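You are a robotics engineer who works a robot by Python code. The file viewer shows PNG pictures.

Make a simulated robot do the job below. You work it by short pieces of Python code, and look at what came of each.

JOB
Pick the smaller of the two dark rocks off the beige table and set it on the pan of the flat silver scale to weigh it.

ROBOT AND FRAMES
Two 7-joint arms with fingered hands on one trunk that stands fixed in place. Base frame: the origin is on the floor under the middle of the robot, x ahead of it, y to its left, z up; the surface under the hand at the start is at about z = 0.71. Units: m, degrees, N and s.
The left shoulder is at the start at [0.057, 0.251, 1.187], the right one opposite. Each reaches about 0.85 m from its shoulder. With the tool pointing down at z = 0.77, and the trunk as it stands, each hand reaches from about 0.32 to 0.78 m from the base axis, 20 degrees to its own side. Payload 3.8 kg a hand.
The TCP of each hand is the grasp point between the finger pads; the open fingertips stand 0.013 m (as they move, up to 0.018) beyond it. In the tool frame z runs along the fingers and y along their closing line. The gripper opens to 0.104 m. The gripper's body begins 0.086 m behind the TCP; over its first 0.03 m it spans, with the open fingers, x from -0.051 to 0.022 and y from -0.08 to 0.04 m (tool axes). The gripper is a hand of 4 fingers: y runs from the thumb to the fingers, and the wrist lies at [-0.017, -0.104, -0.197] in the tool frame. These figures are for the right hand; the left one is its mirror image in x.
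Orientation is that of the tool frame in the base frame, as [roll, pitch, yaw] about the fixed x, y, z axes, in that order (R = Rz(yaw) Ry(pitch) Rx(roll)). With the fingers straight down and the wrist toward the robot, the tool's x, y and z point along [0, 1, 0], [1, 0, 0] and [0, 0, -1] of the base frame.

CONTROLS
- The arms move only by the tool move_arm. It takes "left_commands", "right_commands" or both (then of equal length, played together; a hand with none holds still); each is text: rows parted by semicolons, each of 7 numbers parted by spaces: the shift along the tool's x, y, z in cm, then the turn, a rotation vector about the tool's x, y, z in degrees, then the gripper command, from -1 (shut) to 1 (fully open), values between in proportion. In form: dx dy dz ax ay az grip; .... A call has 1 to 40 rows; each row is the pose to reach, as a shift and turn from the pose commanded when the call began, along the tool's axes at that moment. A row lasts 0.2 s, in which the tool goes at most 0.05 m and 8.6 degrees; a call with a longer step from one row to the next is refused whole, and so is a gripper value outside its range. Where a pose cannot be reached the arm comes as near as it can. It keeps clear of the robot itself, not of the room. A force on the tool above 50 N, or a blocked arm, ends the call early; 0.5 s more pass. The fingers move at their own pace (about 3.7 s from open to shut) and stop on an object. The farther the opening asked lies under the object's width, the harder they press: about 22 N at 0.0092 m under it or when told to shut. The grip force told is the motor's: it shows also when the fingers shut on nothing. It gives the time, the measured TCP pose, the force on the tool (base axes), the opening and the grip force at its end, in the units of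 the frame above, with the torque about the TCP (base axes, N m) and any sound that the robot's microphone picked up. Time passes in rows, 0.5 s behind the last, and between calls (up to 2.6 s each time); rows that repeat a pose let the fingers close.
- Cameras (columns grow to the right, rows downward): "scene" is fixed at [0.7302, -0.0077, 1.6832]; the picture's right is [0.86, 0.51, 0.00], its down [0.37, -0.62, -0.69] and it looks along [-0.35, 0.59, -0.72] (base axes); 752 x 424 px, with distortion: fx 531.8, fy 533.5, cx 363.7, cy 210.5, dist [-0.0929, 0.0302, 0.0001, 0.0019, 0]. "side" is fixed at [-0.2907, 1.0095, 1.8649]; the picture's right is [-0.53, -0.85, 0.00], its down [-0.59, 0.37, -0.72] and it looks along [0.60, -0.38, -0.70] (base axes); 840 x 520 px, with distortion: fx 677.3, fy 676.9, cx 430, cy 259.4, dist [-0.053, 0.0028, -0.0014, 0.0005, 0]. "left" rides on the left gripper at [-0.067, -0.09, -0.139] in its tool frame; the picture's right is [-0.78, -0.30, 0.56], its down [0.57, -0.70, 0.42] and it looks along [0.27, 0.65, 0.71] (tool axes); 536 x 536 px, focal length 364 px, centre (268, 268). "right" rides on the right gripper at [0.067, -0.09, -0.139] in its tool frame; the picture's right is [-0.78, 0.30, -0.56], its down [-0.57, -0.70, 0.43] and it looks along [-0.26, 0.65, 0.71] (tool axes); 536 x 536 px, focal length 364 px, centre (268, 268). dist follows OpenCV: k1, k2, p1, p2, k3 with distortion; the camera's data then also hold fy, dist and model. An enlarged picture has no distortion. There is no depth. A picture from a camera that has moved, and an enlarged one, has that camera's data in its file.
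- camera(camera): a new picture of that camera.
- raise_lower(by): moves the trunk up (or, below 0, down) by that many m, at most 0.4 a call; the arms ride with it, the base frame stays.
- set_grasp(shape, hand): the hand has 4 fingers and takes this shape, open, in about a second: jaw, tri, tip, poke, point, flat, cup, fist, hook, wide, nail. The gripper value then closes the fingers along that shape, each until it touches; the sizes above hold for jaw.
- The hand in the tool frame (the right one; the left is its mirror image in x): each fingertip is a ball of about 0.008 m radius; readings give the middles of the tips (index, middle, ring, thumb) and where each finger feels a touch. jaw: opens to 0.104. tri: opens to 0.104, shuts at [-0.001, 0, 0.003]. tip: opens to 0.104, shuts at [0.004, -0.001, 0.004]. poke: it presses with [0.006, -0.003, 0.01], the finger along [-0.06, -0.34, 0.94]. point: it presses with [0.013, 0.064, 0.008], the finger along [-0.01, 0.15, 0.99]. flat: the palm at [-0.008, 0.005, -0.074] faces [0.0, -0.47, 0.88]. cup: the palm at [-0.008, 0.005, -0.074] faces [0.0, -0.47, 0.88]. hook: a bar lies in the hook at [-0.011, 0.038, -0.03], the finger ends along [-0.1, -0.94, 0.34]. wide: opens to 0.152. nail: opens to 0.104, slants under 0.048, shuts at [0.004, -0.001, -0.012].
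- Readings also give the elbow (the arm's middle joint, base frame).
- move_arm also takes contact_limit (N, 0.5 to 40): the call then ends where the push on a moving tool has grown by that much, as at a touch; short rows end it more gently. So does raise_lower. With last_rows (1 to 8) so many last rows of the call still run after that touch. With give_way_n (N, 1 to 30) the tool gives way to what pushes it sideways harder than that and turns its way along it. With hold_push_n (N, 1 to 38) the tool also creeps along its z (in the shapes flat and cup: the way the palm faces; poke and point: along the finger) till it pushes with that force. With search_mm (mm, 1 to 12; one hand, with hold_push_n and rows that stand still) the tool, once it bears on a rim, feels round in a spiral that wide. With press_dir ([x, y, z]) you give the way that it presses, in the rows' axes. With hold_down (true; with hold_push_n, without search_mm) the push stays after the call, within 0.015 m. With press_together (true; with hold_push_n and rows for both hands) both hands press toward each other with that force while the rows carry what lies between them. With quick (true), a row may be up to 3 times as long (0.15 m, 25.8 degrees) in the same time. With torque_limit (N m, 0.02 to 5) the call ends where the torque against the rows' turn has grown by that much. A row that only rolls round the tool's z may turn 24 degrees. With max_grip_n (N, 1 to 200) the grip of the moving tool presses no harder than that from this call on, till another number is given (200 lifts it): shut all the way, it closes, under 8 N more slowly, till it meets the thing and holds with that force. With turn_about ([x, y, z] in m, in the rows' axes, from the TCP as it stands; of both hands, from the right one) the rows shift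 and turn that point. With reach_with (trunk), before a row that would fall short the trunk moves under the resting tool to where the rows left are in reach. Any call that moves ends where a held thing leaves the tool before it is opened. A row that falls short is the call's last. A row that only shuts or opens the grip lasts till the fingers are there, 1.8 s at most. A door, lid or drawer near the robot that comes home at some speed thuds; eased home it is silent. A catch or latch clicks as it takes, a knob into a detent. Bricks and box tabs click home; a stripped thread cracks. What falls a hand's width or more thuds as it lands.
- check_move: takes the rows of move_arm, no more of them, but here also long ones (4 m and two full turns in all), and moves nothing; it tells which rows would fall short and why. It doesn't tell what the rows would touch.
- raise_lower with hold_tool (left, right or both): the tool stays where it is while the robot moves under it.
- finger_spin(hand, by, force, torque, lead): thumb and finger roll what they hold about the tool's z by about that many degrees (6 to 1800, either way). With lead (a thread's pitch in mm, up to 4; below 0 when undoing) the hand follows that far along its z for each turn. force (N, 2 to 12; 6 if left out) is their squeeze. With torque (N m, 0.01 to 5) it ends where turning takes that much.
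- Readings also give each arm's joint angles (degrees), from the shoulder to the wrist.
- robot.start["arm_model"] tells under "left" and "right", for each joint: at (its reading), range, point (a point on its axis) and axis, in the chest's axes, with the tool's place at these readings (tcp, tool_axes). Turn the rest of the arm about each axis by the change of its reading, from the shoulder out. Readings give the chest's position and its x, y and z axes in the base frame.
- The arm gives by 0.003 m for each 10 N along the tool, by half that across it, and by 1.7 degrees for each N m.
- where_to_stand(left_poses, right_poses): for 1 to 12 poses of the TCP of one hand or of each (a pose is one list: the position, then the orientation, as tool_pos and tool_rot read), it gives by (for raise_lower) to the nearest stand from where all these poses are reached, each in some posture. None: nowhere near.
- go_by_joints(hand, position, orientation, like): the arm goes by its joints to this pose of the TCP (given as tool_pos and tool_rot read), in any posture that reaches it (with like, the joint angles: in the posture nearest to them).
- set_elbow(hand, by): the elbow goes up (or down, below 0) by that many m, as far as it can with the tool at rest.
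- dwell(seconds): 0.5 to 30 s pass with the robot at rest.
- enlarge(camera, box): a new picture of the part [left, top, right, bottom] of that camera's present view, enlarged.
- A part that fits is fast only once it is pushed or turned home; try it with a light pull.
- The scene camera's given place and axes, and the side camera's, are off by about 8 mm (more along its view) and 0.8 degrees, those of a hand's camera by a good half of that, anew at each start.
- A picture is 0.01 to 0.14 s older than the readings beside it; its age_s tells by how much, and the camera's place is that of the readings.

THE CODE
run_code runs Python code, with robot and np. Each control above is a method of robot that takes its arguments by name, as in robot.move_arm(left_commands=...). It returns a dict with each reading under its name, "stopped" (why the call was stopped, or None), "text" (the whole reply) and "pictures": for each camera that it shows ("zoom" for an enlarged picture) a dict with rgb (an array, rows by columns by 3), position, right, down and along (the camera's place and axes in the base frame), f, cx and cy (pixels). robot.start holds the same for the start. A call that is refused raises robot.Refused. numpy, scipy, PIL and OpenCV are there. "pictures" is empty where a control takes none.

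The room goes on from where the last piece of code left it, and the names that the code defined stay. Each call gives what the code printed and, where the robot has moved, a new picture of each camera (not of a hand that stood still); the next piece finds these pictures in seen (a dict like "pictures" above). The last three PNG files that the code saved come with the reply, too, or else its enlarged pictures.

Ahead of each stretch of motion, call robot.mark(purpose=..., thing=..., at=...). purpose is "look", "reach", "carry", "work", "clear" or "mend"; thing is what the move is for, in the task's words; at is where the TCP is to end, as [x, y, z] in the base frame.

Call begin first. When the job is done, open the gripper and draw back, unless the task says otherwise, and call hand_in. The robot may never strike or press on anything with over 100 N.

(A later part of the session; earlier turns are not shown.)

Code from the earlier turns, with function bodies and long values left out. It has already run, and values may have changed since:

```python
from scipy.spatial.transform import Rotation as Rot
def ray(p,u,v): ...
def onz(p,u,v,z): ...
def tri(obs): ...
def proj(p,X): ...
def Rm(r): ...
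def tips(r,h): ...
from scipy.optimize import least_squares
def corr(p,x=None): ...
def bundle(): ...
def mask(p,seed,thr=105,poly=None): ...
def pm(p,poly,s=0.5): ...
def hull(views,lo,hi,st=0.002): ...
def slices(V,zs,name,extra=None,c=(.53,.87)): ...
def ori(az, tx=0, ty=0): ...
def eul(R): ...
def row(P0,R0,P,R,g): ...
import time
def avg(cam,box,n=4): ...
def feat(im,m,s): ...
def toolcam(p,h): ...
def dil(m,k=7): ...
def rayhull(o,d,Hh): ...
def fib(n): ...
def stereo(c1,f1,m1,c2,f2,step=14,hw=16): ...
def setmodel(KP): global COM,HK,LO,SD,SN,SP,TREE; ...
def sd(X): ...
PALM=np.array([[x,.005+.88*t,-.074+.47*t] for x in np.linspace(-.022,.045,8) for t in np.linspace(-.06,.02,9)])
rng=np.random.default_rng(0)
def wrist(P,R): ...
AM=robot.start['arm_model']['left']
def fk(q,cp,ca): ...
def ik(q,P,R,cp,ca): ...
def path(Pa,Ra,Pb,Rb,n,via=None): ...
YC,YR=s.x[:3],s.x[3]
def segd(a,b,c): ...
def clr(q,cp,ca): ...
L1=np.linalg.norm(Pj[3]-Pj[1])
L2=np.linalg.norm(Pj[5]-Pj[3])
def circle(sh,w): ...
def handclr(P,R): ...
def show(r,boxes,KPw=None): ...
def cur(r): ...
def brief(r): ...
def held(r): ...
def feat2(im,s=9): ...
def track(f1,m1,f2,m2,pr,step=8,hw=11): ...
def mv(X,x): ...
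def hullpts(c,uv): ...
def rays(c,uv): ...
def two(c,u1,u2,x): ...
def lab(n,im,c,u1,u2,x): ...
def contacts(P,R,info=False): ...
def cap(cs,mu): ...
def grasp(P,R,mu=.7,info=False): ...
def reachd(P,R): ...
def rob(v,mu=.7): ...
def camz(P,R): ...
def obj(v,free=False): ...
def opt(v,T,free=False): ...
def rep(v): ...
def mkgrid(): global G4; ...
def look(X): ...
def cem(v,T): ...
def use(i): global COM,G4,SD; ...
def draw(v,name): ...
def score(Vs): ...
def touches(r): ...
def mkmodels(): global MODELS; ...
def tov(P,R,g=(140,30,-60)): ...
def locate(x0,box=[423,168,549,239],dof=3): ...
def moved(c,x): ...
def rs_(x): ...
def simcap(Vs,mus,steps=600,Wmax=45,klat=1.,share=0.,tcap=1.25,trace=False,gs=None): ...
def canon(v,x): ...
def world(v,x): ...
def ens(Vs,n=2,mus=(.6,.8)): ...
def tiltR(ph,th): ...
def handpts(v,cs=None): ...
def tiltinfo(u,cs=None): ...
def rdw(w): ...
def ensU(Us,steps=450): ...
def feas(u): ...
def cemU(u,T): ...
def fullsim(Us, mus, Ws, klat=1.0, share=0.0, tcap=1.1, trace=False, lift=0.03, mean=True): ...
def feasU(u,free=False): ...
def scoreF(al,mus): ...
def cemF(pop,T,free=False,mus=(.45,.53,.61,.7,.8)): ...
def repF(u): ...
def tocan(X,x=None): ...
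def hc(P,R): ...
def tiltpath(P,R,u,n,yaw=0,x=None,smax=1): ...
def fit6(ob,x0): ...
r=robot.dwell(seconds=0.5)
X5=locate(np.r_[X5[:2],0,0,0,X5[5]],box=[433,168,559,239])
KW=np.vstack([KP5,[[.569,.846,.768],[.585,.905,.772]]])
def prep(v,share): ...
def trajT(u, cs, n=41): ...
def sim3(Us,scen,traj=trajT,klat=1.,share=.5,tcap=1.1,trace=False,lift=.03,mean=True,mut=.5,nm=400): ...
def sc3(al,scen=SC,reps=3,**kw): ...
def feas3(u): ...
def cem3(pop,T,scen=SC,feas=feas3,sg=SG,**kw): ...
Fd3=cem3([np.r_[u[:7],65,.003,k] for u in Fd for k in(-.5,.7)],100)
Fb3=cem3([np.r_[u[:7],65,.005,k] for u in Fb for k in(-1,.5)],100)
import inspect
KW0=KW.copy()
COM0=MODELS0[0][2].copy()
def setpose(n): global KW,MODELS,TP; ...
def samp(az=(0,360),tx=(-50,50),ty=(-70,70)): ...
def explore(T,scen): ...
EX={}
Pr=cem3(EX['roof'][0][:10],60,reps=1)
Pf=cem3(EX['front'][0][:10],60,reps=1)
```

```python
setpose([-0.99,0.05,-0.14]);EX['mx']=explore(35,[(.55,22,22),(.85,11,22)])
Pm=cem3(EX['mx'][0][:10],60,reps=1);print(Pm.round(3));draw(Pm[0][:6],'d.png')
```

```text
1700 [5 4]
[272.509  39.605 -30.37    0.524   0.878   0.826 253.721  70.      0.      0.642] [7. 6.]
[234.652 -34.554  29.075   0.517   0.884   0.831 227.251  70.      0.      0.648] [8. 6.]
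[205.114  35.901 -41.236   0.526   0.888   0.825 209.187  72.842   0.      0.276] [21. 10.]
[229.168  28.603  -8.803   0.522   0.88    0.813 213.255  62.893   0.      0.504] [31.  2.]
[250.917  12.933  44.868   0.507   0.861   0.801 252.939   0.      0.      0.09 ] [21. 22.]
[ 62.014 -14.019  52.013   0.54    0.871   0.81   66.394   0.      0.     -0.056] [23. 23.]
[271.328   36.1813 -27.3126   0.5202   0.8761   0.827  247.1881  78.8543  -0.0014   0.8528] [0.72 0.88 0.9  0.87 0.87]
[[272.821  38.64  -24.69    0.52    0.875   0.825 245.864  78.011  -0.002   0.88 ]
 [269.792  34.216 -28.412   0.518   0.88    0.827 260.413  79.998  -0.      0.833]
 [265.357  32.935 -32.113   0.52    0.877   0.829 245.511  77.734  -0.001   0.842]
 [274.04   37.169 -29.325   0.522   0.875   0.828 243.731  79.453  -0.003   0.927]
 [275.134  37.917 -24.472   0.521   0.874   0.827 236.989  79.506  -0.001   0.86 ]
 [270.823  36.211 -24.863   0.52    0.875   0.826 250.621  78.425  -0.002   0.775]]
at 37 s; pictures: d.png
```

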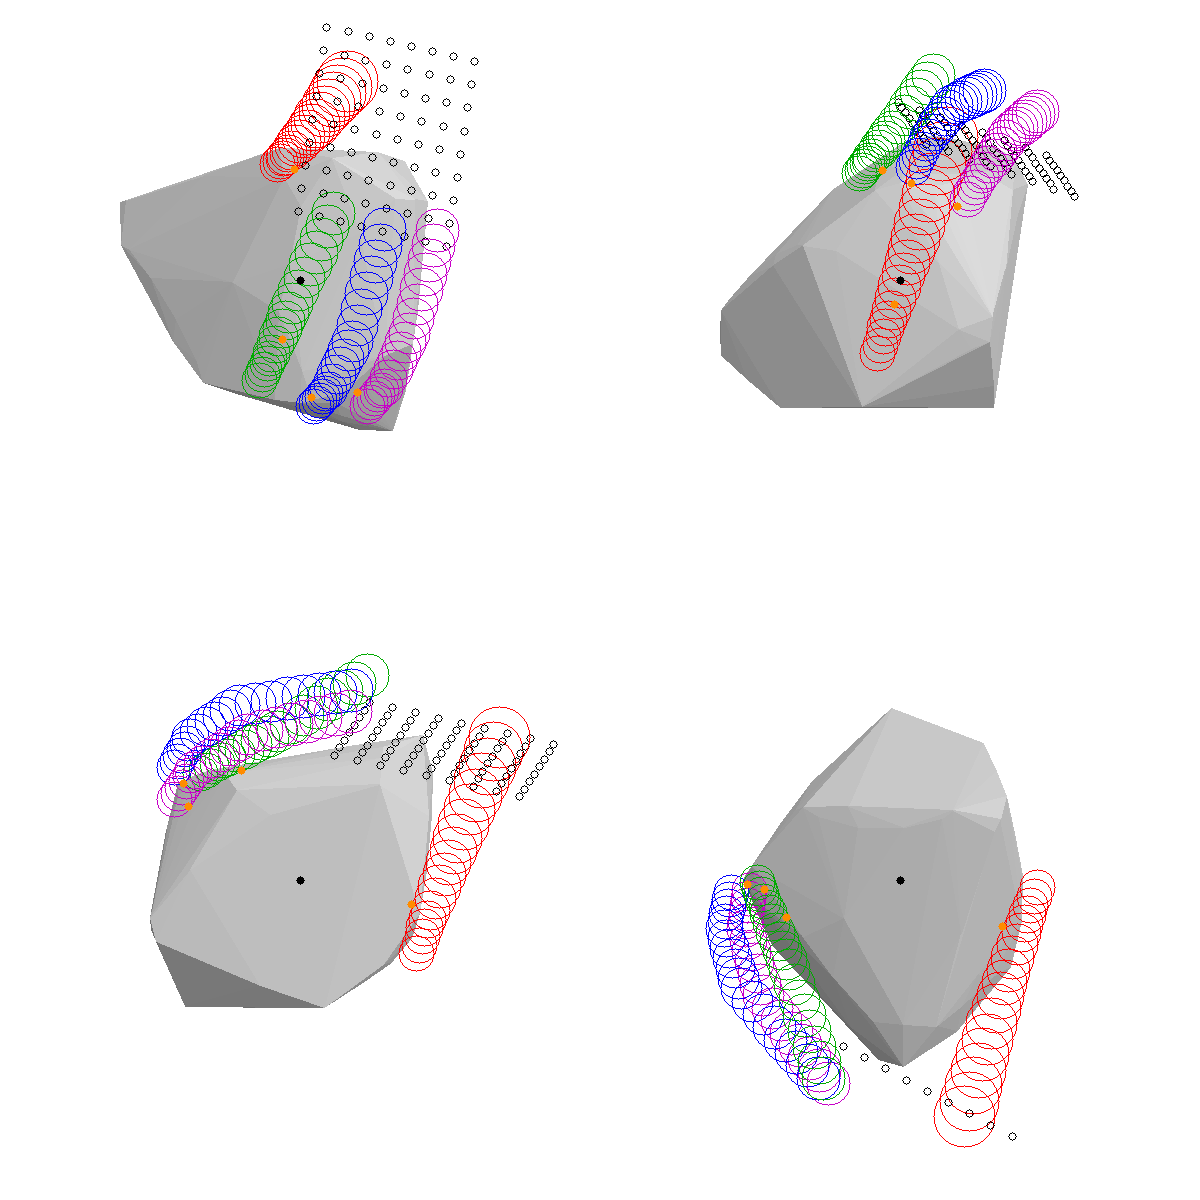

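```python
src=inspect.getsource(sim3);SRC3=src
exec(src.replace("Vb=KW[KW[:,2]<.78]-COM","Vb=KW[KI]-COM").replace("out[ok]=(np","globals()['FIN']=(ok,(T@x[...,None])[...,0]+pp,T@Rr);out[ok]=(np"))
KI=[]
for i in np.argsort(-np.linalg.norm(KW0-COM0,axis=1)):
    if all(np.linalg.norm(KW0[i]-KW0[j])>.012 for j in KI): KI.append(i)
print(len(KI))
setpose(None);print('Fd',sc3(Fd3).mean(0).round(2),'Fb',sc3(Fb3).mean(0).round(2))
setpose([-0.12,-0.96,0.25]);print('front',sc3(Pf).mean(0).round(2),sc3(Pf,[(.2,22,22),(.28,22,22),(.4,10,22),(.4,22,30)]).mean(0).round(2))
setpose([-0.99,0.05,-0.14]);print('mx',sc3(Pm).mean(0).round(2))
setpose([-0.21,0.96,0.17]);EX['back']=explore(30,[(.55,22,22),(.85,11,22)])
Pb=cem3(EX['back'][0][:10],45,reps=1);print(Pb.round(3));draw(Pb[0][:6],'d.png')
```

```text
52
Fd [0.   0.6  0.83 0.66 0.77] Fb [0.48 0.81 0.85 0.27 0.28]
front [0.8  0.93 0.93 0.54 0.87] [0.03 0.4  0.04 0.27]
mx [0.31 0.61 0.56 0.74 0.63]
900 [2 3]
[61.092 15.082 -0.689  0.533  0.853  0.822 61.353 68.736  0.     0.304] [34.  6.]
[44.906 10.739 10.248  0.512  0.871  0.831 59.933 70.     0.     0.309] [26. 17.]
[36.82  33.724 54.106  0.545  0.861  0.827  6.524  0.     0.    -0.696] [19. 24.]
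[ 50.766  28.159 -36.364   0.532   0.876   0.824  75.184  70.      0.      0.396] [29. 17.]
[262.692  -5.79   50.353   0.514   0.87    0.798 260.585   0.      0.     -0.165] [22. 24.]
[40.076 11.998 51.299  0.539  0.869  0.802 75.516  0.     0.     0.311] [18. 31.]
[46.5995 17.8567 43.958   0.5426  0.8658  0.8025 60.7729 27.3531 -0.0025  0.8799] [0.67 0.71 0.73 0.7  0.73]
[[47.809 17.74  46.234  0.542  0.867  0.803 61.123 29.084 -0.003  0.805]
 [47.739 15.67  46.271  0.542  0.866  0.802 63.054 27.493 -0.003  0.649]
 [45.939 17.432 45.109  0.542  0.866  0.803 62.224 27.237 -0.002  0.889]
 [49.573 14.307 41.992  0.543  0.866  0.801 59.51  26.819 -0.002  1.336]
 [43.052 21.076 41.878  0.544  0.865  0.804 61.603 26.978 -0.002  0.733]
 [45.486 20.916 42.263  0.543  0.866  0.803 57.124 26.507 -0.003  0.868]]
at 37 s; pictures: d.png
```

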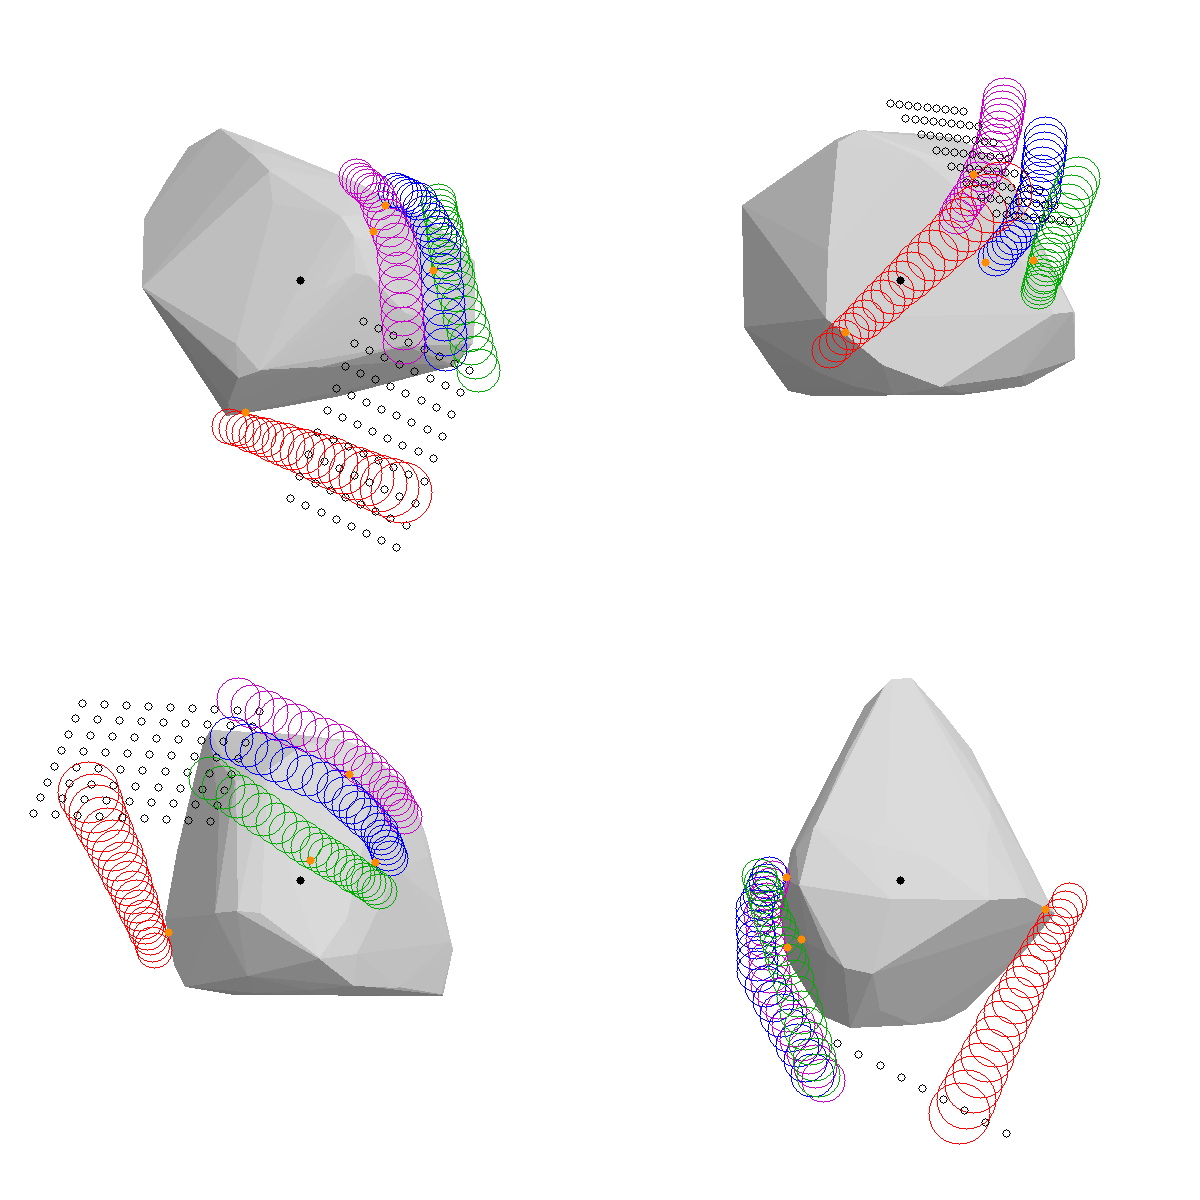

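```python
setpose(None)
CP0=np.array(robot.start['chest position']);CA0=np.array(robot.start['chest axes']);CP1=np.array(r['chest position']);CA1=np.array(r['chest axes']);print(CP0,CA0[0])
def chest(low):
    s=low/.135;p0=-np.arcsin(CA0[0,2]);p1=-np.arcsin(CA1[0,2]);return CP0+(CP1-CP0)*s,Rot.from_euler('y',p0+(p1-p0)*s).as_matrix().T
def shoulder(low): return fk(AM['at'],*chest(low))[2][1]
print(shoulder(0),shoulder(.135))
def elb(sh,w,sw):
    d=np.linalg.norm(w-sh);u=(w-sh)/d;a=(L1**2-L2**2+d*d)/(2*d);r_=np.sqrt(max(L1**2-a*a,0));o=np.cross([0,0,1],u);o/=np.linalg.norm(o);dn=np.cross(o,u)
    e=sh+a*u+r_*(np.cos(np.radians(sw))*dn+np.sin(np.radians(sw))*o);return e,min(segd(sh,e,YC),segd(e,w,YC))-YR-.05,d
def iks(q,P,R,low,sw):
    cp,ca=chest(low);e,cl,d=elb(shoulder(low),wrist(P,R),sw)
    def f(q):
        p,r_,Pj,Aj=fk(q,cp,ca);return np.r_[P-p,.3*Rot.from_matrix(R@r_.T).as_rotvec(),.3*(Pj[3]-e)]
    return least_squares(f,q,method='lm').x,e,cl,d
def xof(x,y,yaw):
    X=np.r_[0,0,0,0,0,np.radians(yaw)];X[:2]=np.array([x,y])-mv(COM0,X)[:2];return X
UF=Fd3.mean(0)
def rolled(x,th,dz=0,u=None):
    u=UF.copy() if u is None else u.copy();u[7]=max(th,1e-3);T,pp=trajT(u,None,2);Y=Rot.from_rotvec(x[3:]).as_matrix()
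    return np.r_[mv(COM,x)[:2],.765+dz]+Y@(pp[1]+T[1]@(u[3:6]-COM)),Y@T[1]@ori(*u[:3])
for yaw in (0,20,36,55,75):
  for xy,dz in (((.52,.68),0),((.40,.565),.018)):
    q=np.array([45,30,30,70,-20,-60,150. ]);print('yaw',yaw,xy)
    for th in (0,30,60,75,90):
        P,R=rolled(xof(*xy,yaw),th,dz);q,e,cl,d=iks(q,P,R,.04,25);print('   ',th,q.round(),'elbow',e.round(2),'ball %.3f d %.3f'%(cl,d),wrist(P,R).round(2))
```

```text
[0.0413 0.0013 1.1879] [ 0.9948 -0.0004 -0.1023]
[0.0578 0.2502 1.1872] [0.1019 0.2494 1.0516]
yaw 0 (0.52, 0.68)
    0 [  57.   42.    2.   41.   11. -102.  155.] elbow [0.27 0.47 1.01] ball 0.148 d 0.601 [0.51 0.64 1.03]
    30 [ 22.  40.  31.  80.  28. -91. 159.] elbow [0.15 0.47 0.92] ball 0.027 d 0.513 [0.38 0.64 1.02]
    60 [  4.  30.  47.  90.  48. -64. 151.] elbow [0.08 0.43 0.88] ball -0.007 d 0.481 [0.28 0.63 0.95]
    75 [  1.  25.  50.  87.  64. -50. 138.] elbow [0.06 0.41 0.87] ball -0.022 d 0.490 [0.25 0.63 0.9 ]
    90 [  0.  23.  51.  80.  91. -41. 114.] elbow [0.05 0.4  0.86] ball -0.031 d 0.513 [0.24 0.63 0.85]
yaw 0 (0.4, 0.565)
    0 [  20.   34.   24.  102.   14. -132.  164.] elbow [0.15 0.44 0.9 ] ball 0.039 d 0.434 [0.39 0.52 1.05]
    30 [  -1.   25.   45.  122.   30. -108.  166.] elbow [0.05 0.4  0.86] ball 0.029 d 0.351 [0.26 0.52 1.03]
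    60 [-12.   8.  59. 126.  48. -74. 153.] elbow [-0.02  0.32  0.84] ball 0.016 d 0.337 [0.16 0.52 0.97]
    75 [-13.   1.  62. 121.  64. -60. 139.] elbow [-0.03  0.28  0.84] ball -0.020 d 0.357 [0.13 0.52 0.92]
    90 [-13.  -3.  63. 113.  86. -52. 119.] elbow [-0.03  0.26  0.84] ball -0.050 d 0.390 [0.12 0.52 0.87]
yaw 20 (0.52, 0.68)
    0 [  64.   42.   -3.   32.   13. -102.  174.] elbow [0.29 0.46 1.04] ball 0.175 d 0.612 [0.53 0.64 1.03]
    30 [ 23.  37.  26.  85.  19. -94. 183.] elbow [0.16 0.45 0.91] ball 0.038 d 0.497 [0.41 0.59 1.02]
    60 [  3.  25.  38. 102.  21. -62. 185.] elbow [0.07 0.4  0.86] ball 0.027 d 0.438 [0.31 0.56 0.95]
    75 [ -2.  19.  40. 101.  23. -40. 182.] elbow [0.04 0.37 0.85] ball 0.027 d 0.439 [0.28 0.54 0.9 ]
    90 [ -3.  15.  40.  96.  37. -17. 169.] elbow [0.03 0.35 0.84] ball 0.027 d 0.460 [0.27 0.54 0.85]
yaw 20 (0.4, 0.565)
    0 [  22.   34.   22.   99.   18. -135.  186.] elbow [0.16 0.44 0.9 ] ball 0.046 d 0.446 [0.41 0.52 1.05]
    30 [   1.   24.   37.  126.   19. -111.  190.] elbow [0.06 0.4  0.86] ball 0.044 d 0.333 [0.29 0.48 1.03]
    60 [-16.   4.  44. 136.  19. -69. 184.] elbow [-0.04  0.29  0.85] ball 0.076 d 0.290 [0.19 0.44 0.97]
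    75 [-20.  -5.  45. 133.  25. -44. 176.] elbow [-0.06  0.24  0.85] ball 0.062 d 0.305 [0.16 0.43 0.92]
    90 [-21. -10.  45. 125.  48. -21. 153.] elbow [-0.07  0.21  0.86] ball 0.047 d 0.339 [0.15 0.42 0.87]
yaw 36 (0.52, 0.68)
    0 [ 80.  43. -53.  11.  54. -92. 191.] elbow [0.32 0.45 1.09] ball 0.225 d 0.623 [0.54 0.64 1.03]
    30 [ 27.  36.  20.  84.  12. -98. 202.] elbow [0.18 0.45 0.91] ball 0.055 d 0.499 [0.44 0.56 1.02]
    60 [  7.  24.  28. 104.  -1. -68. 211.] elbow [0.09 0.4  0.86] ball 0.051 d 0.430 [0.36 0.5  0.95]
    75 [  1.  19.  28. 104. -12. -48. 220.] elbow [0.06 0.37 0.85] ball 0.061 d 0.428 [0.33 0.48 0.9 ]
    90 [ -2.  16.  27.  99. -37. -30. 243.] elbow [0.05 0.35 0.84] ball 0.069 d 0.448 [0.32 0.47 0.85]
yaw 36 (0.4, 0.565)
    0 [  24.   35.   21.   96.   22. -136.  204.] elbow [0.17 0.44 0.91] ball 0.050 d 0.457 [0.42 0.53 1.05]
    30 [   4.   25.   29.  126.   11. -116.  208.] elbow [0.08 0.4  0.86] ball 0.049 d 0.335 [0.32 0.45 1.03]
    60 [-15.  10.  28. 137.  -7. -77. 214.] elbow [-0.03  0.32  0.85] ball 0.104 d 0.282 [0.24 0.39 0.97]
    75 [-23.   4.  25. 135. -22. -53. 224.] elbow [-0.07  0.28  0.86] ball 0.118 d 0.293 [0.21 0.37 0.92]
    90 [-26.   0.  23. 128. -49. -33. 250.] elbow [-0.09  0.26  0.86] ball 0.120 d 0.327 [0.2  0.36 0.87]
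yaw 55 (0.52, 0.68)
    0 [ 79.  43. -46.  11.  51. -94. 209.] elbow [0.32 0.46 1.09] ball 0.226 d 0.637 [0.55 0.65 1.03]
    30 [  34.   35.   13.   78.    6. -102.  222.] elbow [0.21 0.44 0.93] ball 0.084 d 0.519 [0.48 0.54 1.02]
    60 [ 16.  26.  14.  97. -18. -81. 234.] elbow [0.14 0.4  0.87] ball 0.068 d 0.455 [0.42 0.46 0.95]
    75 [ 11.  22.  13.  97. -34. -69. 246.] elbow [0.12 0.38 0.85] ball 0.077 d 0.454 [0.41 0.43 0.9 ]
    90 [  8.  19.  10.  92. -55. -59. 264.] elbow [0.1  0.36 0.85] ball 0.088 d 0.473 [0.4  0.42 0.85]
yaw 55 (0.4, 0.565)
    0 [  27.   36.   20.   93.   27. -136.  226.] elbow [0.18 0.45 0.91] ball 0.056 d 0.471 [0.43 0.54 1.05]
    30 [  11.   26.   20.  121.    5. -123.  229.] elbow [0.11 0.4  0.86] ball 0.052 d 0.357 [0.36 0.43 1.03]
    60 [ -5.  18.  11. 132. -25. -97. 238.] elbow [0.03 0.36 0.84] ball 0.090 d 0.309 [0.3  0.34 0.97]
    75 [-12.  16.   5. 129. -43. -84. 250.] elbow [-0.    0.34  0.85] ball 0.106 d 0.320 [0.29 0.32 0.92]
    90 [-15.  16.   1. 122. -62. -76. 265.] elbow [-0.02  0.34  0.85] ball 0.115 d 0.352 [0.28 0.3  0.87]
yaw 75 (0.52, 0.68)
    0 [ 80.  43. -47.  11.  57. -94. 228.] elbow [0.32 0.46 1.09] ball 0.225 d 0.651 [0.56 0.66 1.03]
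    30 [  45.   35.    4.   65.    3. -104.  242.] elbow [0.25 0.43 0.95] ball 0.126 d 0.555 [0.53 0.54 1.02]
    60 [ 31.  26.   2.  80. -26. -94. 254.] elbow [0.21 0.39 0.89] ball 0.111 d 0.513 [0.5  0.44 0.95]
    75 [ 28.  23.  -0.  79. -42. -88. 262.] elbow [0.2  0.38 0.88] ball 0.114 d 0.517 [0.5  0.41 0.9 ]
    90 [ 26.  21.  -3.  72. -59. -83. 275.] elbow [0.2  0.36 0.87] ball 0.123 d 0.536 [0.49 0.39 0.85]
yaw 75 (0.4, 0.565)
    0 [  29.   37.   19.   89.   33. -134.  248.] elbow [0.19 0.45 0.92] ball 0.060 d 0.485 [0.44 0.55 1.05]
    30 [  19.   28.   13.  112.    2. -128.  249.] elbow [0.15 0.41 0.88] ball 0.066 d 0.395 [0.41 0.42 1.03]
    60 [  10.   22.   -0.  118.  -32. -115.  254.] elbow [0.11 0.37 0.85] ball 0.084 d 0.369 [0.38 0.32 0.97]
    75 [   7.   20.   -6.  115.  -49. -109.  260.] elbow [0.09 0.36 0.84] ball 0.091 d 0.384 [0.38 0.29 0.92]
    90 [   5.   19.  -11.  108.  -64. -103.  268.] elbow [0.08 0.35 0.84] ball 0.097 d 0.413 [0.37 0.28 0.87]
at 37 s; pictures: none, as the robot has not moved
```

```python
SLO=np.array([.306,.421,.7]);SHI=np.array([.474,.64,.783]);BR=np.array([.258,.927,.83])
def sbox(X): 
    q=np.abs(X-(SLO+SHI)/2)-(SHI-SLO)/2;return np.linalg.norm(np.maximum(q,0),axis=-1)+np.minimum(q.max(-1),0)
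HX,HR=handpts(UF);HL=(HX-UF[3:6])@ori(*UF[:3]);KL=(KW-UF[3:6])@ori(*UF[:3])
for yaw in (42,55,70,85):
    ps=[rolled(xof(0,0,yaw),th) for th in (0,20,40,55,70)]
    H=np.vstack([P+HL@R.T for P,R in ps]);Kk=np.vstack([P+KL@R.T for P,R in ps]);w0=wrist(*ps[0]);print('yaw',yaw)
    for a in range(30,70,4):
        w=shoulder(.135)[:2]+.595*np.array([np.cos(np.radians(a)),np.sin(np.radians(a))]);c=np.r_[w-w0[:2],0]
        print('  ',c[:2].round(3),'hand %.3f rock %.3f big %.3f'%((sbox(H+c)-np.tile(HR,5)).min(),sbox(Kk+c).min(),np.linalg.norm(Kk+c-BR,axis=1).min()-.085))
```

```text
yaw 42
   [0.593 0.582] hand 0.009 rock 0.042 big 0.343
   [0.571 0.617] hand 0.004 rock 0.027 big 0.302
   [0.546 0.651] hand -0.007 rock 0.021 big 0.261
   [0.519 0.683] hand -0.016 rock 0.014 big 0.219
   [0.491 0.712] hand -0.010 rock 0.012 big 0.178
   [0.46 0.74] hand 0.000 rock 0.020 big 0.136
   [0.427 0.766] hand 0.013 rock 0.043 big 0.095
   [0.393 0.789] hand 0.030 rock 0.065 big 0.055
   [0.357 0.81 ] hand 0.048 rock 0.086 big 0.016
   [0.319 0.828] hand 0.081 rock 0.104 big -0.023
yaw 55
   [0.585 0.575] hand 0.021 rock 0.049 big 0.336
   [0.563 0.611] hand 0.005 rock 0.035 big 0.296
   [0.539 0.644] hand 0.001 rock 0.018 big 0.256
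   [0.512 0.676] hand -0.016 rock 0.005 big 0.215
   [0.483 0.706] hand -0.015 rock 0.011 big 0.174
   [0.452 0.734] hand -0.006 rock 0.014 big 0.133
   [0.42  0.759] hand 0.004 rock 0.034 big 0.092
   [0.385 0.783] hand 0.016 rock 0.055 big 0.050
   [0.349 0.803] hand 0.030 rock 0.076 big 0.009
   [0.312 0.822] hand 0.053 rock 0.094 big -0.031
yaw 70
   [0.579 0.566] hand 0.043 rock 0.053 big 0.327
   [0.557 0.601] hand 0.023 rock 0.032 big 0.287
   [0.533 0.635] hand 0.005 rock 0.011 big 0.247
   [0.506 0.667] hand -0.005 rock 0.003 big 0.206
   [0.477 0.697] hand -0.016 rock 0.010 big 0.165
   [0.446 0.725] hand -0.012 rock 0.012 big 0.124
   [0.413 0.75 ] hand -0.004 rock 0.023 big 0.082
   [0.379 0.773] hand 0.005 rock 0.037 big 0.041
   [0.343 0.794] hand 0.020 rock 0.055 big 0.001
   [0.306 0.812] hand 0.031 rock 0.081 big -0.035
yaw 85
   [0.575 0.556] hand 0.060 rock 0.049 big 0.325
   [0.553 0.591] hand 0.038 rock 0.027 big 0.284
   [0.529 0.625] hand 0.013 rock 0.002 big 0.243
   [0.502 0.656] hand -0.004 rock -0.008 big 0.202
   [0.473 0.686] hand -0.016 rock 0.001 big 0.161
   [0.442 0.714] hand -0.016 rock 0.014 big 0.119
   [0.41 0.74] hand -0.008 rock 0.020 big 0.079
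   [0.375 0.763] hand -0.000 rock 0.026 big 0.039
   [0.339 0.784] hand 0.008 rock 0.041 big 0.003
   [0.302 0.802] hand 0.025 rock 0.058 big -0.023
at 37 s; pictures: none, as the robot has not moved
```

```python
XR=np.array(X5,float)
def mkdrag(xy,yaw):
    d=Rot.from_rotvec(XR[3:]).as_matrix().T@np.r_[np.array(xy)-mv(COM0,XR)[:2],0];dy=np.radians(yaw)-XR[5]
    def tr(u,cs,n):
        s=np.linspace(0,1,n);T=Rot.from_rotvec(np.outer(s*dy,[0,0,1])).as_matrix()
        return T,np.c_[s*d[0],s*d[1],COM[2]-.765+u[6]*np.minimum(1,s*10)]
    return tr
def feasD(u,low=.135,dm=.6):
    if not -.002<=u[6]<=.008: return False
    v=world(u[:6],XR)
    if np.linalg.norm(wrist(v[3:],ori(*v[:3]))-shoulder1)>dm: return False
    cs=contacts(u[3:6],ori(*u[:3]))
    if cs is None or len(cs)<3 or min(q[7] for q in cs)<.004 or min(q[8] for q in cs)<.005: return False
    X,rr=handpts(u,cs);return (X[:,2]-rr).min()>.771 and sd(u[3:6]+PALM@ori(*u[:3]).T).min()>.004
shoulder1=shoulder(.135)
t=time.time();U=[]
while time.time()-t<30 and len(U)<900:
    v=samp(tx=(-70,60),ty=(-85,85))
    if v is not None and feasD(np.r_[v,.002]): U.append(np.r_[v,.002])
U=np.array(U);print(len(U));DR={}
for nm_,tg in (('D1',((.56,.595),75)),('D2',((.40,.785),45))):
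    S=np.vstack([sim3(U[i:i+100],[(.43,22,22),(.6,12,22)],traj=mkdrag(*tg),lift=0) for i in range(0,len(U),100)]);i=np.argsort(S.sum(1));DR[nm_]=(U[i],S[i]);print(nm_,(S<15).sum(0))
    for j in i[:12]: print(U[j].round(3),S[j].round())
print('now',canon(tov(*cur(r)),XR))
```

```text
309
D1 [5 3]
[ 49.569  23.78  -25.331   0.517   0.859   0.828   0.002] [6. 5.]
[ 29.704  30.462 -29.062   0.509   0.852   0.828   0.002] [12. 11.]
[ 41.871  24.3   -23.82    0.509   0.855   0.826   0.002] [ 8. 18.]
[ 48.274  22.382 -18.128   0.507   0.862   0.824   0.002] [ 6. 27.]
[ 41.586  33.352 -27.083   0.517   0.878   0.828   0.002] [17. 50.]
[40.087 37.626 -9.65   0.521  0.863  0.826  0.002] [ 7. 81.]
[ 44.908  34.664 -42.733   0.512   0.862   0.831   0.002] [ 50. 116.]
[ 42.073  34.667 -29.323   0.523   0.86    0.836   0.002] [147.  19.]
[ 59.809  20.688 -35.006   0.514   0.861   0.832   0.002] [78. 89.]
[ 34.645  24.477 -27.433   0.51    0.848   0.833   0.002] [218.  14.]
[ 58.507  16.189 -51.444   0.508   0.87    0.827   0.002] [105. 141.]
[ 60.336   9.217 -56.893   0.505   0.86    0.842   0.002] [139. 113.]
D2 [18 21]
[16.311 42.484 14.582  0.523  0.853  0.827  0.002] [4. 4.]
[14.823 34.85   9.644  0.505  0.847  0.817  0.002] [5. 5.]
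[ 1.259 32.905  7.122  0.51   0.845  0.814  0.002] [5. 5.]
[355.782  35.475  29.738   0.51    0.848   0.819   0.002] [6. 6.]
[11.96  44.441 16.339  0.523  0.847  0.829  0.002] [6. 6.]
[15.822 41.46  15.195  0.525  0.853  0.834  0.002] [7. 5.]
[21.896 41.645 10.948  0.522  0.844  0.826  0.002] [6. 5.]
[ 49.569  23.78  -25.331   0.517   0.859   0.828   0.002] [6. 6.]
[ 34.645  24.477 -27.433   0.51    0.848   0.833   0.002] [6. 6.]
[359.863  39.623  28.845   0.518   0.864   0.824   0.002] [7. 5.]
[17.6   36.296 -6.267  0.519  0.853  0.825  0.002] [7. 7.]
[351.53   26.842  26.437   0.505   0.857   0.81    0.002] [8. 7.]
now [ 89.7659 -34.1686 -88.4377   0.4987   0.8923   0.8495]
at 37 s; pictures: none, as the robot has not moved
```

```python
SCD=[(.3,22,22),(.4,22,26),(.5,11,22)]
sgD=np.array([4,3,4,.002,.002,.002,.001]);PD={}
for nm_,tg in (('D1',((.56,.595),75)),('D2',((.40,.785),45))):
    PD[nm_]=cem3(DR[nm_][0][:12],42,SCD,feasD,sgD,traj=mkdrag(*tg),lift=0,reps=2,nm=300);print(PD[nm_].round(3));u=PD[nm_][0];draw(u[:6],nm_+'.png');contacts(u[3:6],ori(*u[:3]),True)
    q=np.array([50,35,20,40,0,-60,20.]);xe=xof(*tg[0],tg[1])
    for s in (0,.33,.66,1):
        v=world(u[:6],XR+(xe-XR)*s);P,R=v[3:],ori(*v[:3]);q,e,cl,d=iks(q,P,R,.135,25);print('   ',s,q.round(),'elbow',e.round(2),'ball %.3f d %.3f'%(cl,d),wrist(P,R).round(2),circle(shoulder1,wrist(P,R))[2].round(3)[:7])
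```

```text
[ 44.169   23.6916 -31.1156   0.5159   0.857    0.8309  -0.0006] [0.48 0.48 0.94]
[[ 44.842  23.007 -32.592   0.515   0.856   0.832  -0.001]
 [ 43.939  23.273 -32.045   0.516   0.857   0.831  -0.001]
 [ 43.937  23.316 -31.917   0.516   0.857   0.831  -0.001]
 [ 43.766  22.608 -30.183   0.515   0.857   0.83   -0.   ]
 [ 44.387  24.437 -29.895   0.516   0.858   0.831  -0.001]
 [ 44.143  25.509 -30.062   0.517   0.857   0.83   -0.   ]]
 palm 0.0053
  t [0.4706 0.8261 0.8159] [-0.16 -0.95  0.29] seg 15 ang -2.8 clear 0.015 table 0.034
  i [0.5526 0.8792 0.8472] [0.6  0.05 0.8 ] seg 18 ang 5.5 clear 0.011 table 0.081
  m [0.5503 0.9066 0.8467] [0.57 0.13 0.81] seg 18 ang -5.8 clear 0.005 table 0.080
  r [0.5419 0.9176 0.839 ] [-0.11  0.96  0.24] seg 18 ang -3.5 clear 0.012 table 0.068
    0 [ 46.  53.  22.  44.  15. -33.  43.] elbow [0.23 0.51 0.91] ball 0.050 d 0.597 [0.42 0.74 0.94] [0.083 0.062 0.044 0.033 0.031 0.037 0.051]
    0.33 [ 34.  40.  23.  77. -14. -59.  73.] elbow [0.21 0.47 0.84] ball 0.053 d 0.521 [0.46 0.61 0.94] [ 0.124  0.081  0.039  0.007 -0.007  0.003  0.033]
    0.66 [ 35.  33.  12.  90. -32. -83.  87.] elbow [0.23 0.43 0.82] ball 0.095 d 0.481 [0.5  0.5  0.94] [0.169 0.126 0.08  0.042 0.024 0.032 0.063]
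    1 [  43.   26.   -4.   91.  -45. -106.   97.] elbow [0.27 0.39 0.81] ball 0.147 d 0.478 [0.55 0.38 0.94] [0.204 0.171 0.136 0.107 0.094 0.101 0.127]
[ 7.6362 25.5604 22.2068  0.5058  0.8425  0.815  -0.0004] [0.46 0.46 0.54]
[[ 2.631 21.579 22.612  0.503  0.845  0.813 -0.   ]
 [11.664 29.413 23.196  0.512  0.842  0.814 -0.   ]
 [ 3.754 21.831 22.417  0.504  0.844  0.815  0.   ]
 [14.016 28.639 23.256  0.507  0.839  0.817 -0.   ]
 [ 2.329 22.392 26.726  0.504  0.845  0.815  0.   ]
 [11.424 29.509 15.034  0.505  0.841  0.815 -0.002]]
 palm 0.0241
  t [0.4699 0.8299 0.8216] [-0.99  0.01 -0.16] seg 11 ang 10.0 clear 0.023 table 0.018
  i [0.5618 0.8388 0.8274] [ 0.68 -0.28  0.68] seg 18 ang -5.0 clear 0.011 table 0.060
  m [0.5606 0.8588 0.8376] [ 0.67 -0.28  0.68] seg 18 ang -7.3 clear 0.014 table 0.070
  r [0.554  0.8782 0.8462] [0.59 0.06 0.8 ] seg 18 ang -5.0 clear 0.017 table 0.080
    0 [ 54.  51.  13.  44.   2. -42.   2.] elbow [0.25 0.5  0.92] ball 0.081 d 0.597 [0.47 0.71 0.95] [0.113 0.093 0.076 0.065 0.062 0.068 0.08 ]
    0.33 [ 33.  45.  29.  71.  -1. -56.   5.] elbow [0.2  0.49 0.86] ball 0.031 d 0.539 [0.42 0.67 0.95] [ 0.097  0.056  0.02  -0.007 -0.015 -0.002  0.028]
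    0.66 [ 21.  40.  37.  90.  -3. -66.   7.] elbow [0.16 0.47 0.82] ball 0.015 d 0.481 [0.38 0.63 0.95] [ 0.092  0.047 -0.001 -0.042 -0.058 -0.038  0.005]
    1 [ 12.  34.  44. 106.  -4. -73.   8.] elbow [0.12 0.45 0.8 ] ball 0.013 d 0.422 [0.34 0.59 0.95] [ 0.085  0.044 -0.003 -0.047 -0.068 -0.047 -0.003]
at 37 s; pictures: D1.png, D2.png
```

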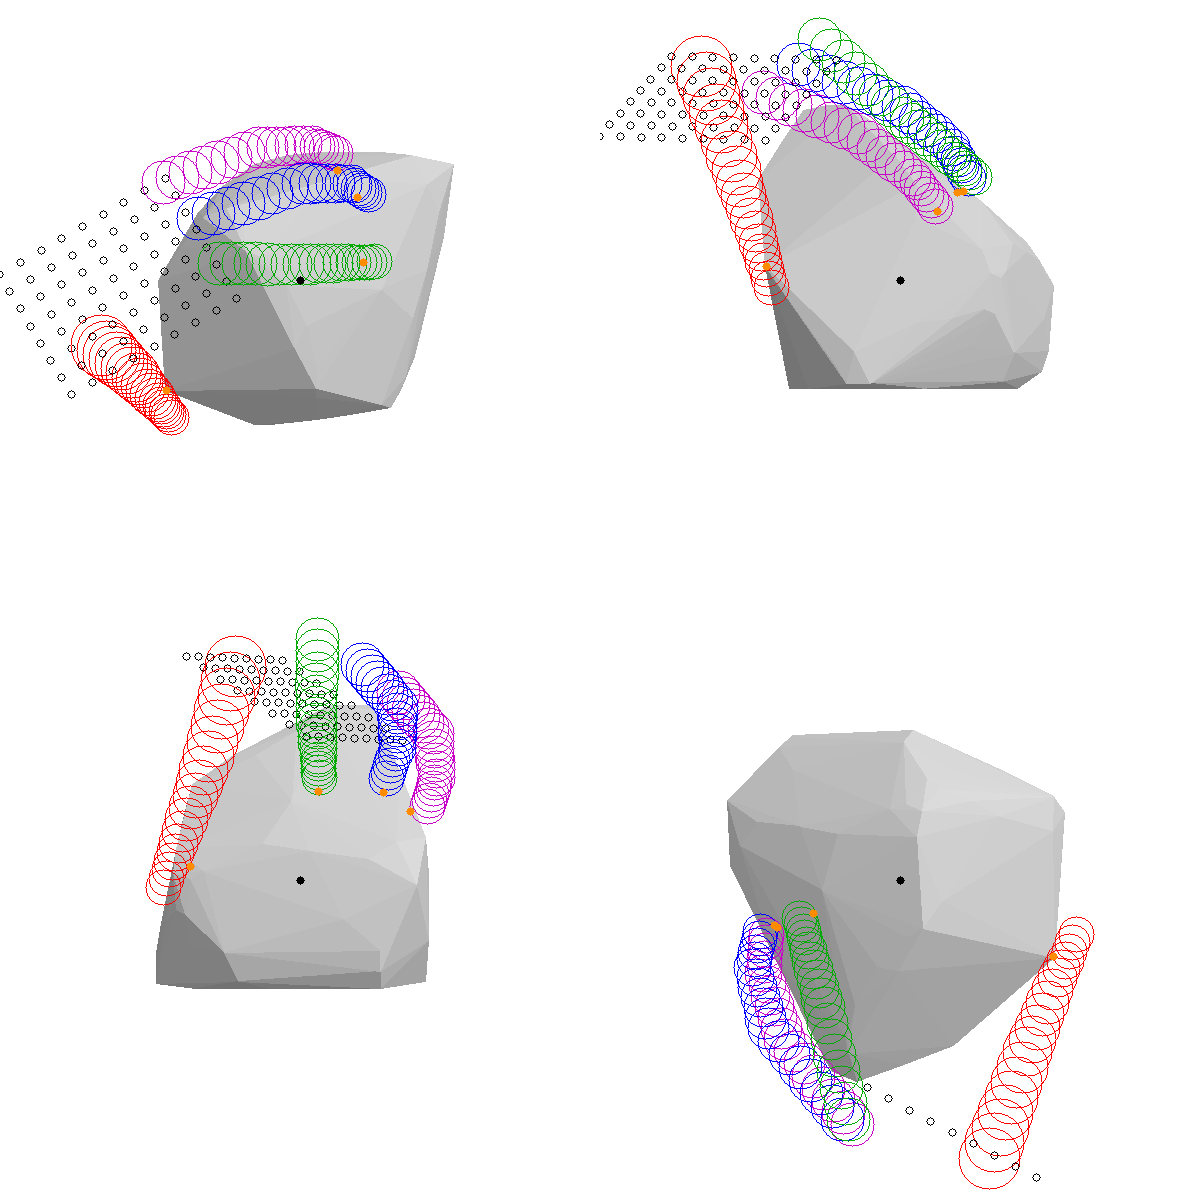

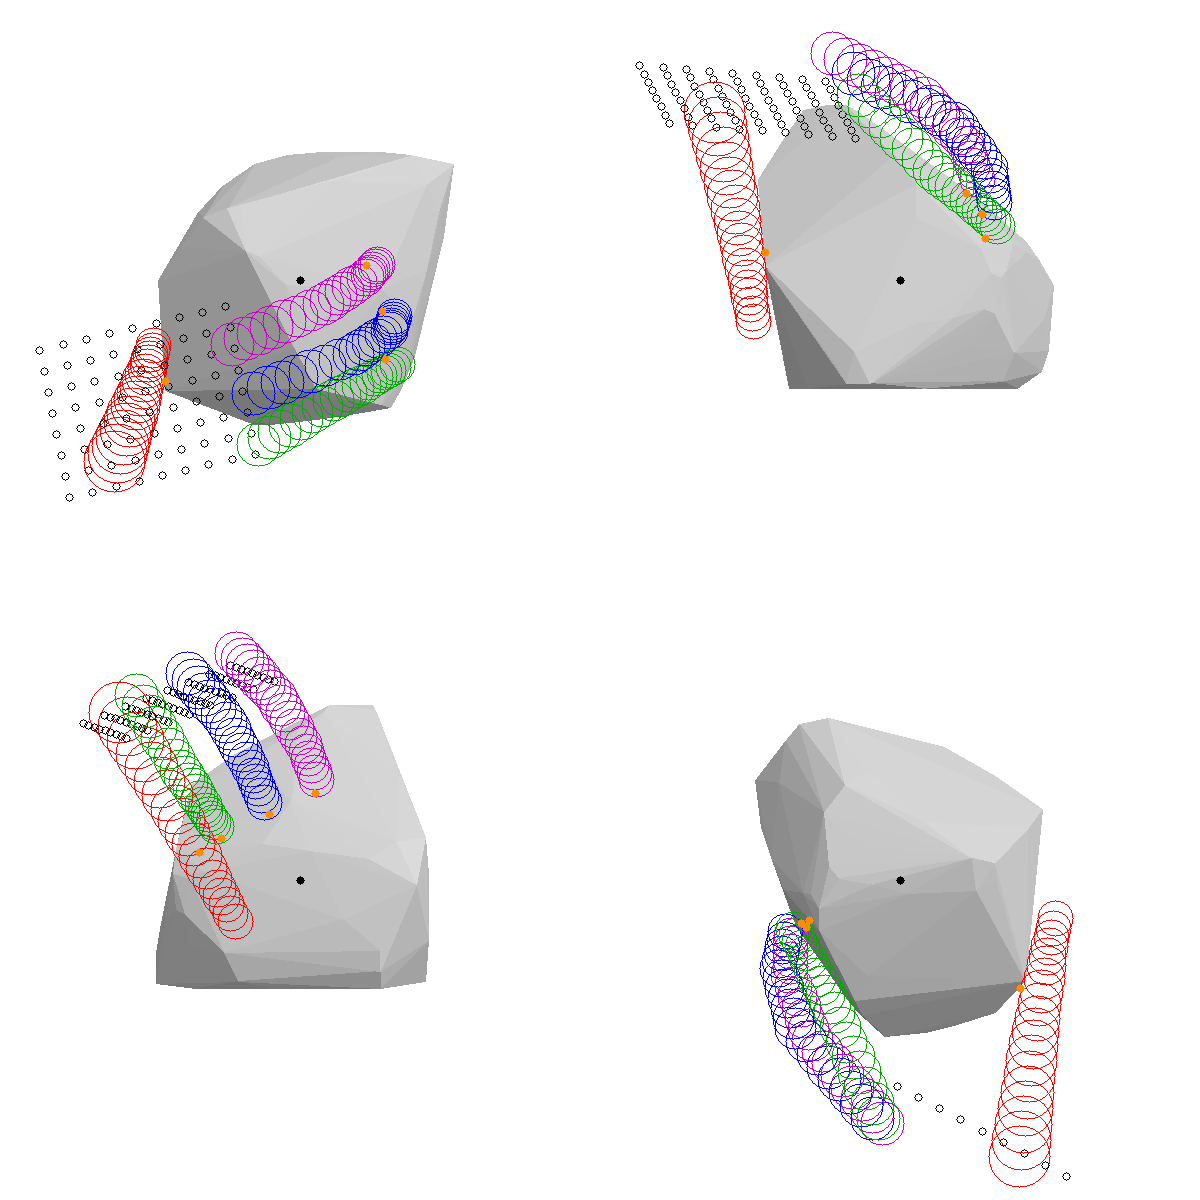

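```python
SC2=[(.39,22,22),(.45,22,22),(.55,22,24),(.55,12,22)]
def mkfeas(x,low,dm=.595):
    sh=shoulder(low)
    def f(u):
        v=world(u[:6],x);return np.linalg.norm(wrist(v[3:],ori(*v[:3]))-sh)<dm and feas3(u)
    return f
f_=mkfeas(xof(.565,.64,80),.1);t=time.time();U=[]
while time.time()-t<15 and len(U)<300:
    v=samp(az=(160,215),tx=(-40,-10),ty=(-5,40))
    if v is not None:
        u=np.r_[v,183+rng.normal()*10,72,-.003,.85]
        if f_(u): U.append(u)
U=np.array(U);S=np.vstack([sim3(U[i:i+100],[(.55,22,22),(.8,12,22)]) for i in range(0,len(U),100)]);i=np.argsort(S.sum(1));print(len(U),(S<15).sum(0))
Fe=cem3(U[i[:10]],70,SC2,f_,reps=2);print(Fe.round(3))
```

```text
300 [4 3]
[173.9305 -37.4402  -3.8001   0.5157   0.879    0.8242 177.1838  75.0194  -0.0022   0.9798] [0.   0.44 0.91 0.42]
[[175.439 -37.863  -4.966   0.515   0.879   0.826 175.394  77.109  -0.004   1.171]
 [170.629 -37.543  -3.032   0.517   0.88    0.824 179.723  76.446  -0.001   1.024]
 [173.925 -37.338  -4.111   0.516   0.88    0.824 177.292  71.903  -0.002   0.876]
 [174.77  -37.879  -4.164   0.516   0.879   0.825 177.726  72.34   -0.002   0.913]
 [175.35  -36.65   -2.42    0.514   0.879   0.825 174.968  79.63   -0.004   0.939]
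 [173.47  -37.367  -4.107   0.517   0.879   0.823 178.     72.688  -0.001   0.955]]
at 37 s; pictures: none, as the robot has not moved
```

```python
Fe=cem3(Fe,50,SC2,f_,reps=2)
S=np.mean([sc3(np.vstack([Fd3,Fe]),SC2) for _ in range(6)],0);print(S.round(2));print(Fe.round(4));draw(Fe[0][:6],'d.png')
```

```text
[174.8779 -39.7844  -5.2328   0.5195   0.8809   0.8266 183.3946  71.1252  -0.0022   1.1312] [0.   0.72 0.88 0.  ]
[[0.06 0.7  0.84 0.43]
 [0.04 0.5  0.79 0.51]
 [0.04 0.67 0.83 0.6 ]
 [0.04 0.64 0.83 0.27]
 [0.04 0.67 0.83 0.5 ]
 [0.04 0.71 0.88 0.47]
 [0.08 0.68 0.89 0.29]
 [0.08 0.63 0.9  0.3 ]
 [0.04 0.53 0.87 0.28]
 [0.   0.42 0.82 0.25]
 [0.04 0.51 0.83 0.28]
 [0.09 0.53 0.89 0.29]]
[[174.8905 -39.8446  -6.2992   0.5198   0.8821   0.8265 182.8902  71.6297  -0.0019   1.1512]
 [174.718  -41.0742  -4.9433   0.5194   0.8813   0.8269 182.727   70.8559  -0.002    1.0006]
 [176.1753 -39.848   -5.5433   0.5194   0.8817   0.8263 186.4298  68.0077  -0.0028   1.1393]
 [175.3512 -39.6011  -6.675    0.5192   0.8819   0.8279 182.886   72.1432  -0.0015   1.3473]
 [170.3806 -37.5284  -3.6559   0.5189   0.878    0.8249 183.4862  70.0481  -0.0031   1.0221]
 [177.7519 -40.8101  -4.28     0.5202   0.8805   0.827  181.9486  74.0666  -0.0016   1.1268]]
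at 37 s; pictures: d.png
```

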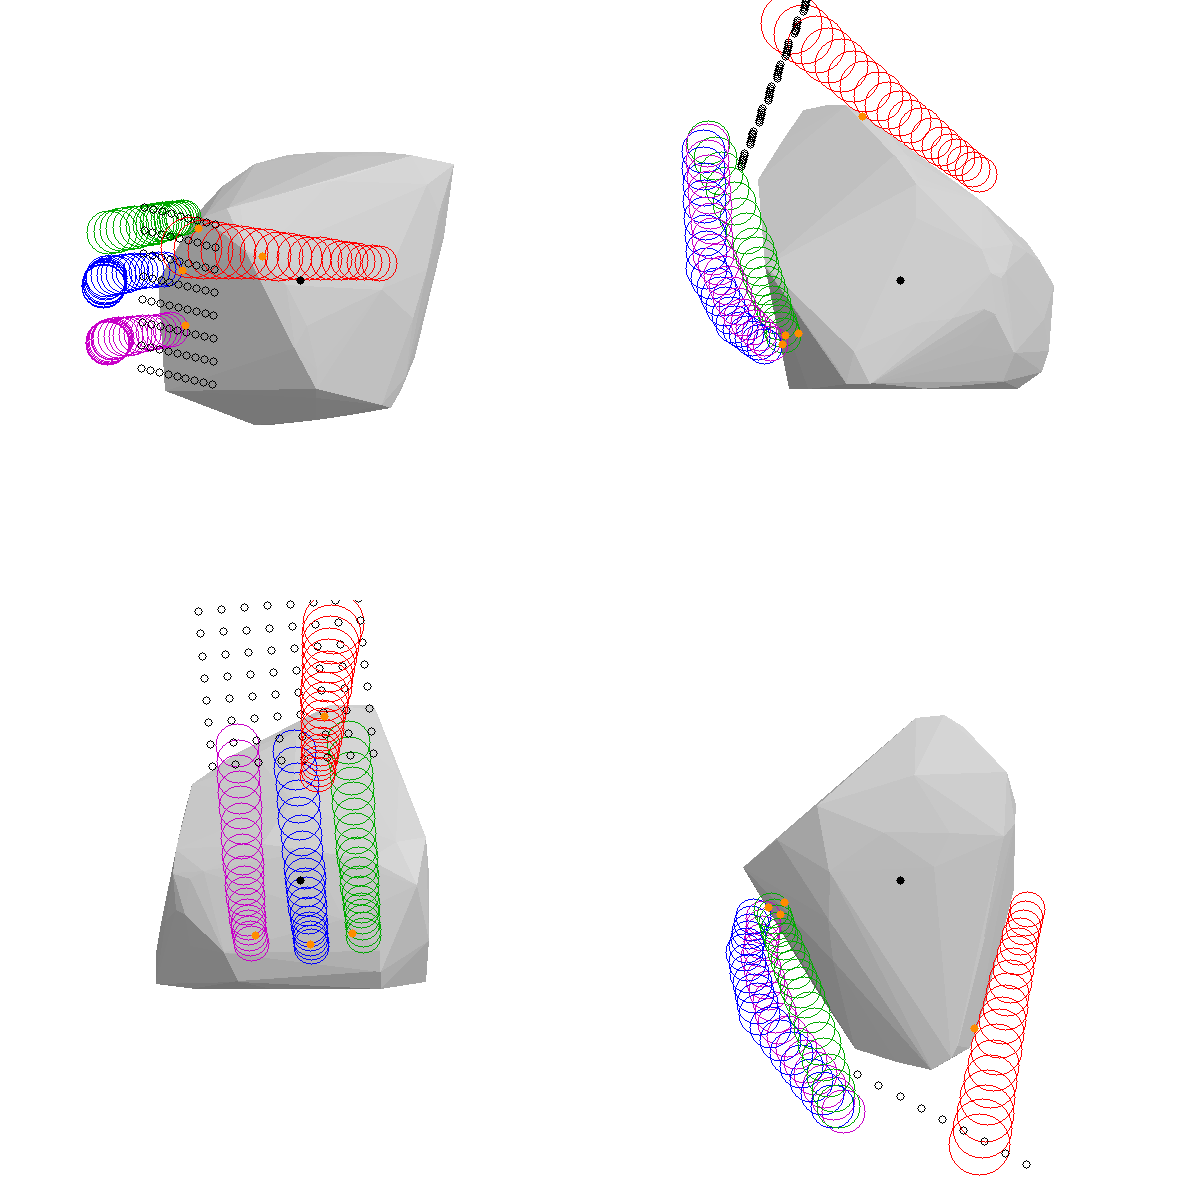

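```python
UD=PD['D1'].mean(0);v=world(UD[:6],XR);Pg,Rg=v[3:],ori(*v[:3]);P0,R0=cur(r);P0=P0-[0,0,.002]
print(v,np.degrees(Rot.from_matrix(R0.T@Rg).magnitude()),hc(Pg,Rg),Rg[:,2])
Pp=Pg-.018*Rg[:,2]
pa=path(P0,R0,Pp,Rg,12,via=(P0+Pp)/2+[-.008,-.006,.008])
print(hc(P0,R0))
for P,R in pa: print(P.round(3),hc(P,R),[np.round(a,3) for a in elb(shoulder1,wrist(P,R),28)])
cmd='0 0 0 0 0 0 1;'+';'.join(row(P0,R0,P,R,1) for P,R in pa)
print(robot.check_move(left_commands=cmd)['text'])
```

```text
[ 80.2833  23.6916 -31.1156   0.5617   0.8796   0.8309] 92.58052085073594 [0.011, 0.005, 0.011, 0.013, 0.005, 0.034] [ 0.5674  0.2519 -0.784 ]
[0.041, 0.03, 0.024, 0.031, 0.042, 0.001]
[0.528 0.896 0.848] [0.042, 0.033, 0.027, 0.032, 0.044, 0.006] [array([0.207, 0.498, 0.872]), np.float64(0.031), np.float64(0.578)]
[0.528 0.894 0.849] [0.042, 0.035, 0.03, 0.034, 0.048, 0.012] [array([0.203, 0.498, 0.871]), np.float64(0.028), np.float64(0.576)]
[0.529 0.891 0.85 ] [0.042, 0.038, 0.032, 0.037, 0.05, 0.02] [array([0.199, 0.499, 0.87 ]), np.float64(0.024), np.float64(0.574)]
[0.531 0.889 0.85 ] [0.039, 0.039, 0.036, 0.039, 0.047, 0.03] [array([0.197, 0.501, 0.871]), np.float64(0.021), np.float64(0.573)]
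[0.533 0.886 0.85 ] [0.035, 0.039, 0.039, 0.04, 0.041, 0.041] [array([0.195, 0.503, 0.872]), np.float64(0.019), np.float64(0.572)]
[0.535 0.883 0.85 ] [0.029, 0.037, 0.041, 0.041, 0.033, 0.052] [array([0.194, 0.505, 0.876]), np.float64(0.017), np.float64(0.572)]
[0.538 0.881 0.85 ] [0.022, 0.033, 0.041, 0.037, 0.026, 0.063] [array([0.195, 0.508, 0.88 ]), np.float64(0.018), np.float64(0.574)]
[0.541 0.879 0.849] [0.013, 0.028, 0.038, 0.033, 0.024, 0.067] [array([0.197, 0.51 , 0.885]), np.float64(0.019), np.float64(0.576)]
[0.544 0.878 0.848] [0.012, 0.022, 0.034, 0.029, 0.023, 0.06] [array([0.201, 0.513, 0.891]), np.float64(0.022), np.float64(0.578)]
[0.547 0.877 0.847] [0.015, 0.015, 0.03, 0.025, 0.022, 0.055] [array([0.205, 0.515, 0.897]), np.float64(0.026), np.float64(0.581)]
[0.549 0.876 0.846] [0.018, 0.014, 0.024, 0.023, 0.022, 0.051] [array([0.209, 0.516, 0.902]), np.float64(0.031), np.float64(0.584)]
[0.552 0.875 0.845] [0.019, 0.017, 0.019, 0.022, 0.02, 0.049] [array([0.212, 0.517, 0.907]), np.float64(0.034), np.float64(0.586)]
every row is in reach
left fingertips at the last pose, as now bent (base frame): [[0.565, 0.896, 0.852], [0.553, 0.921, 0.848], [0.533, 0.941, 0.846], [0.549, 0.847, 0.826]]
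at 37 s; pictures: scene, side
```

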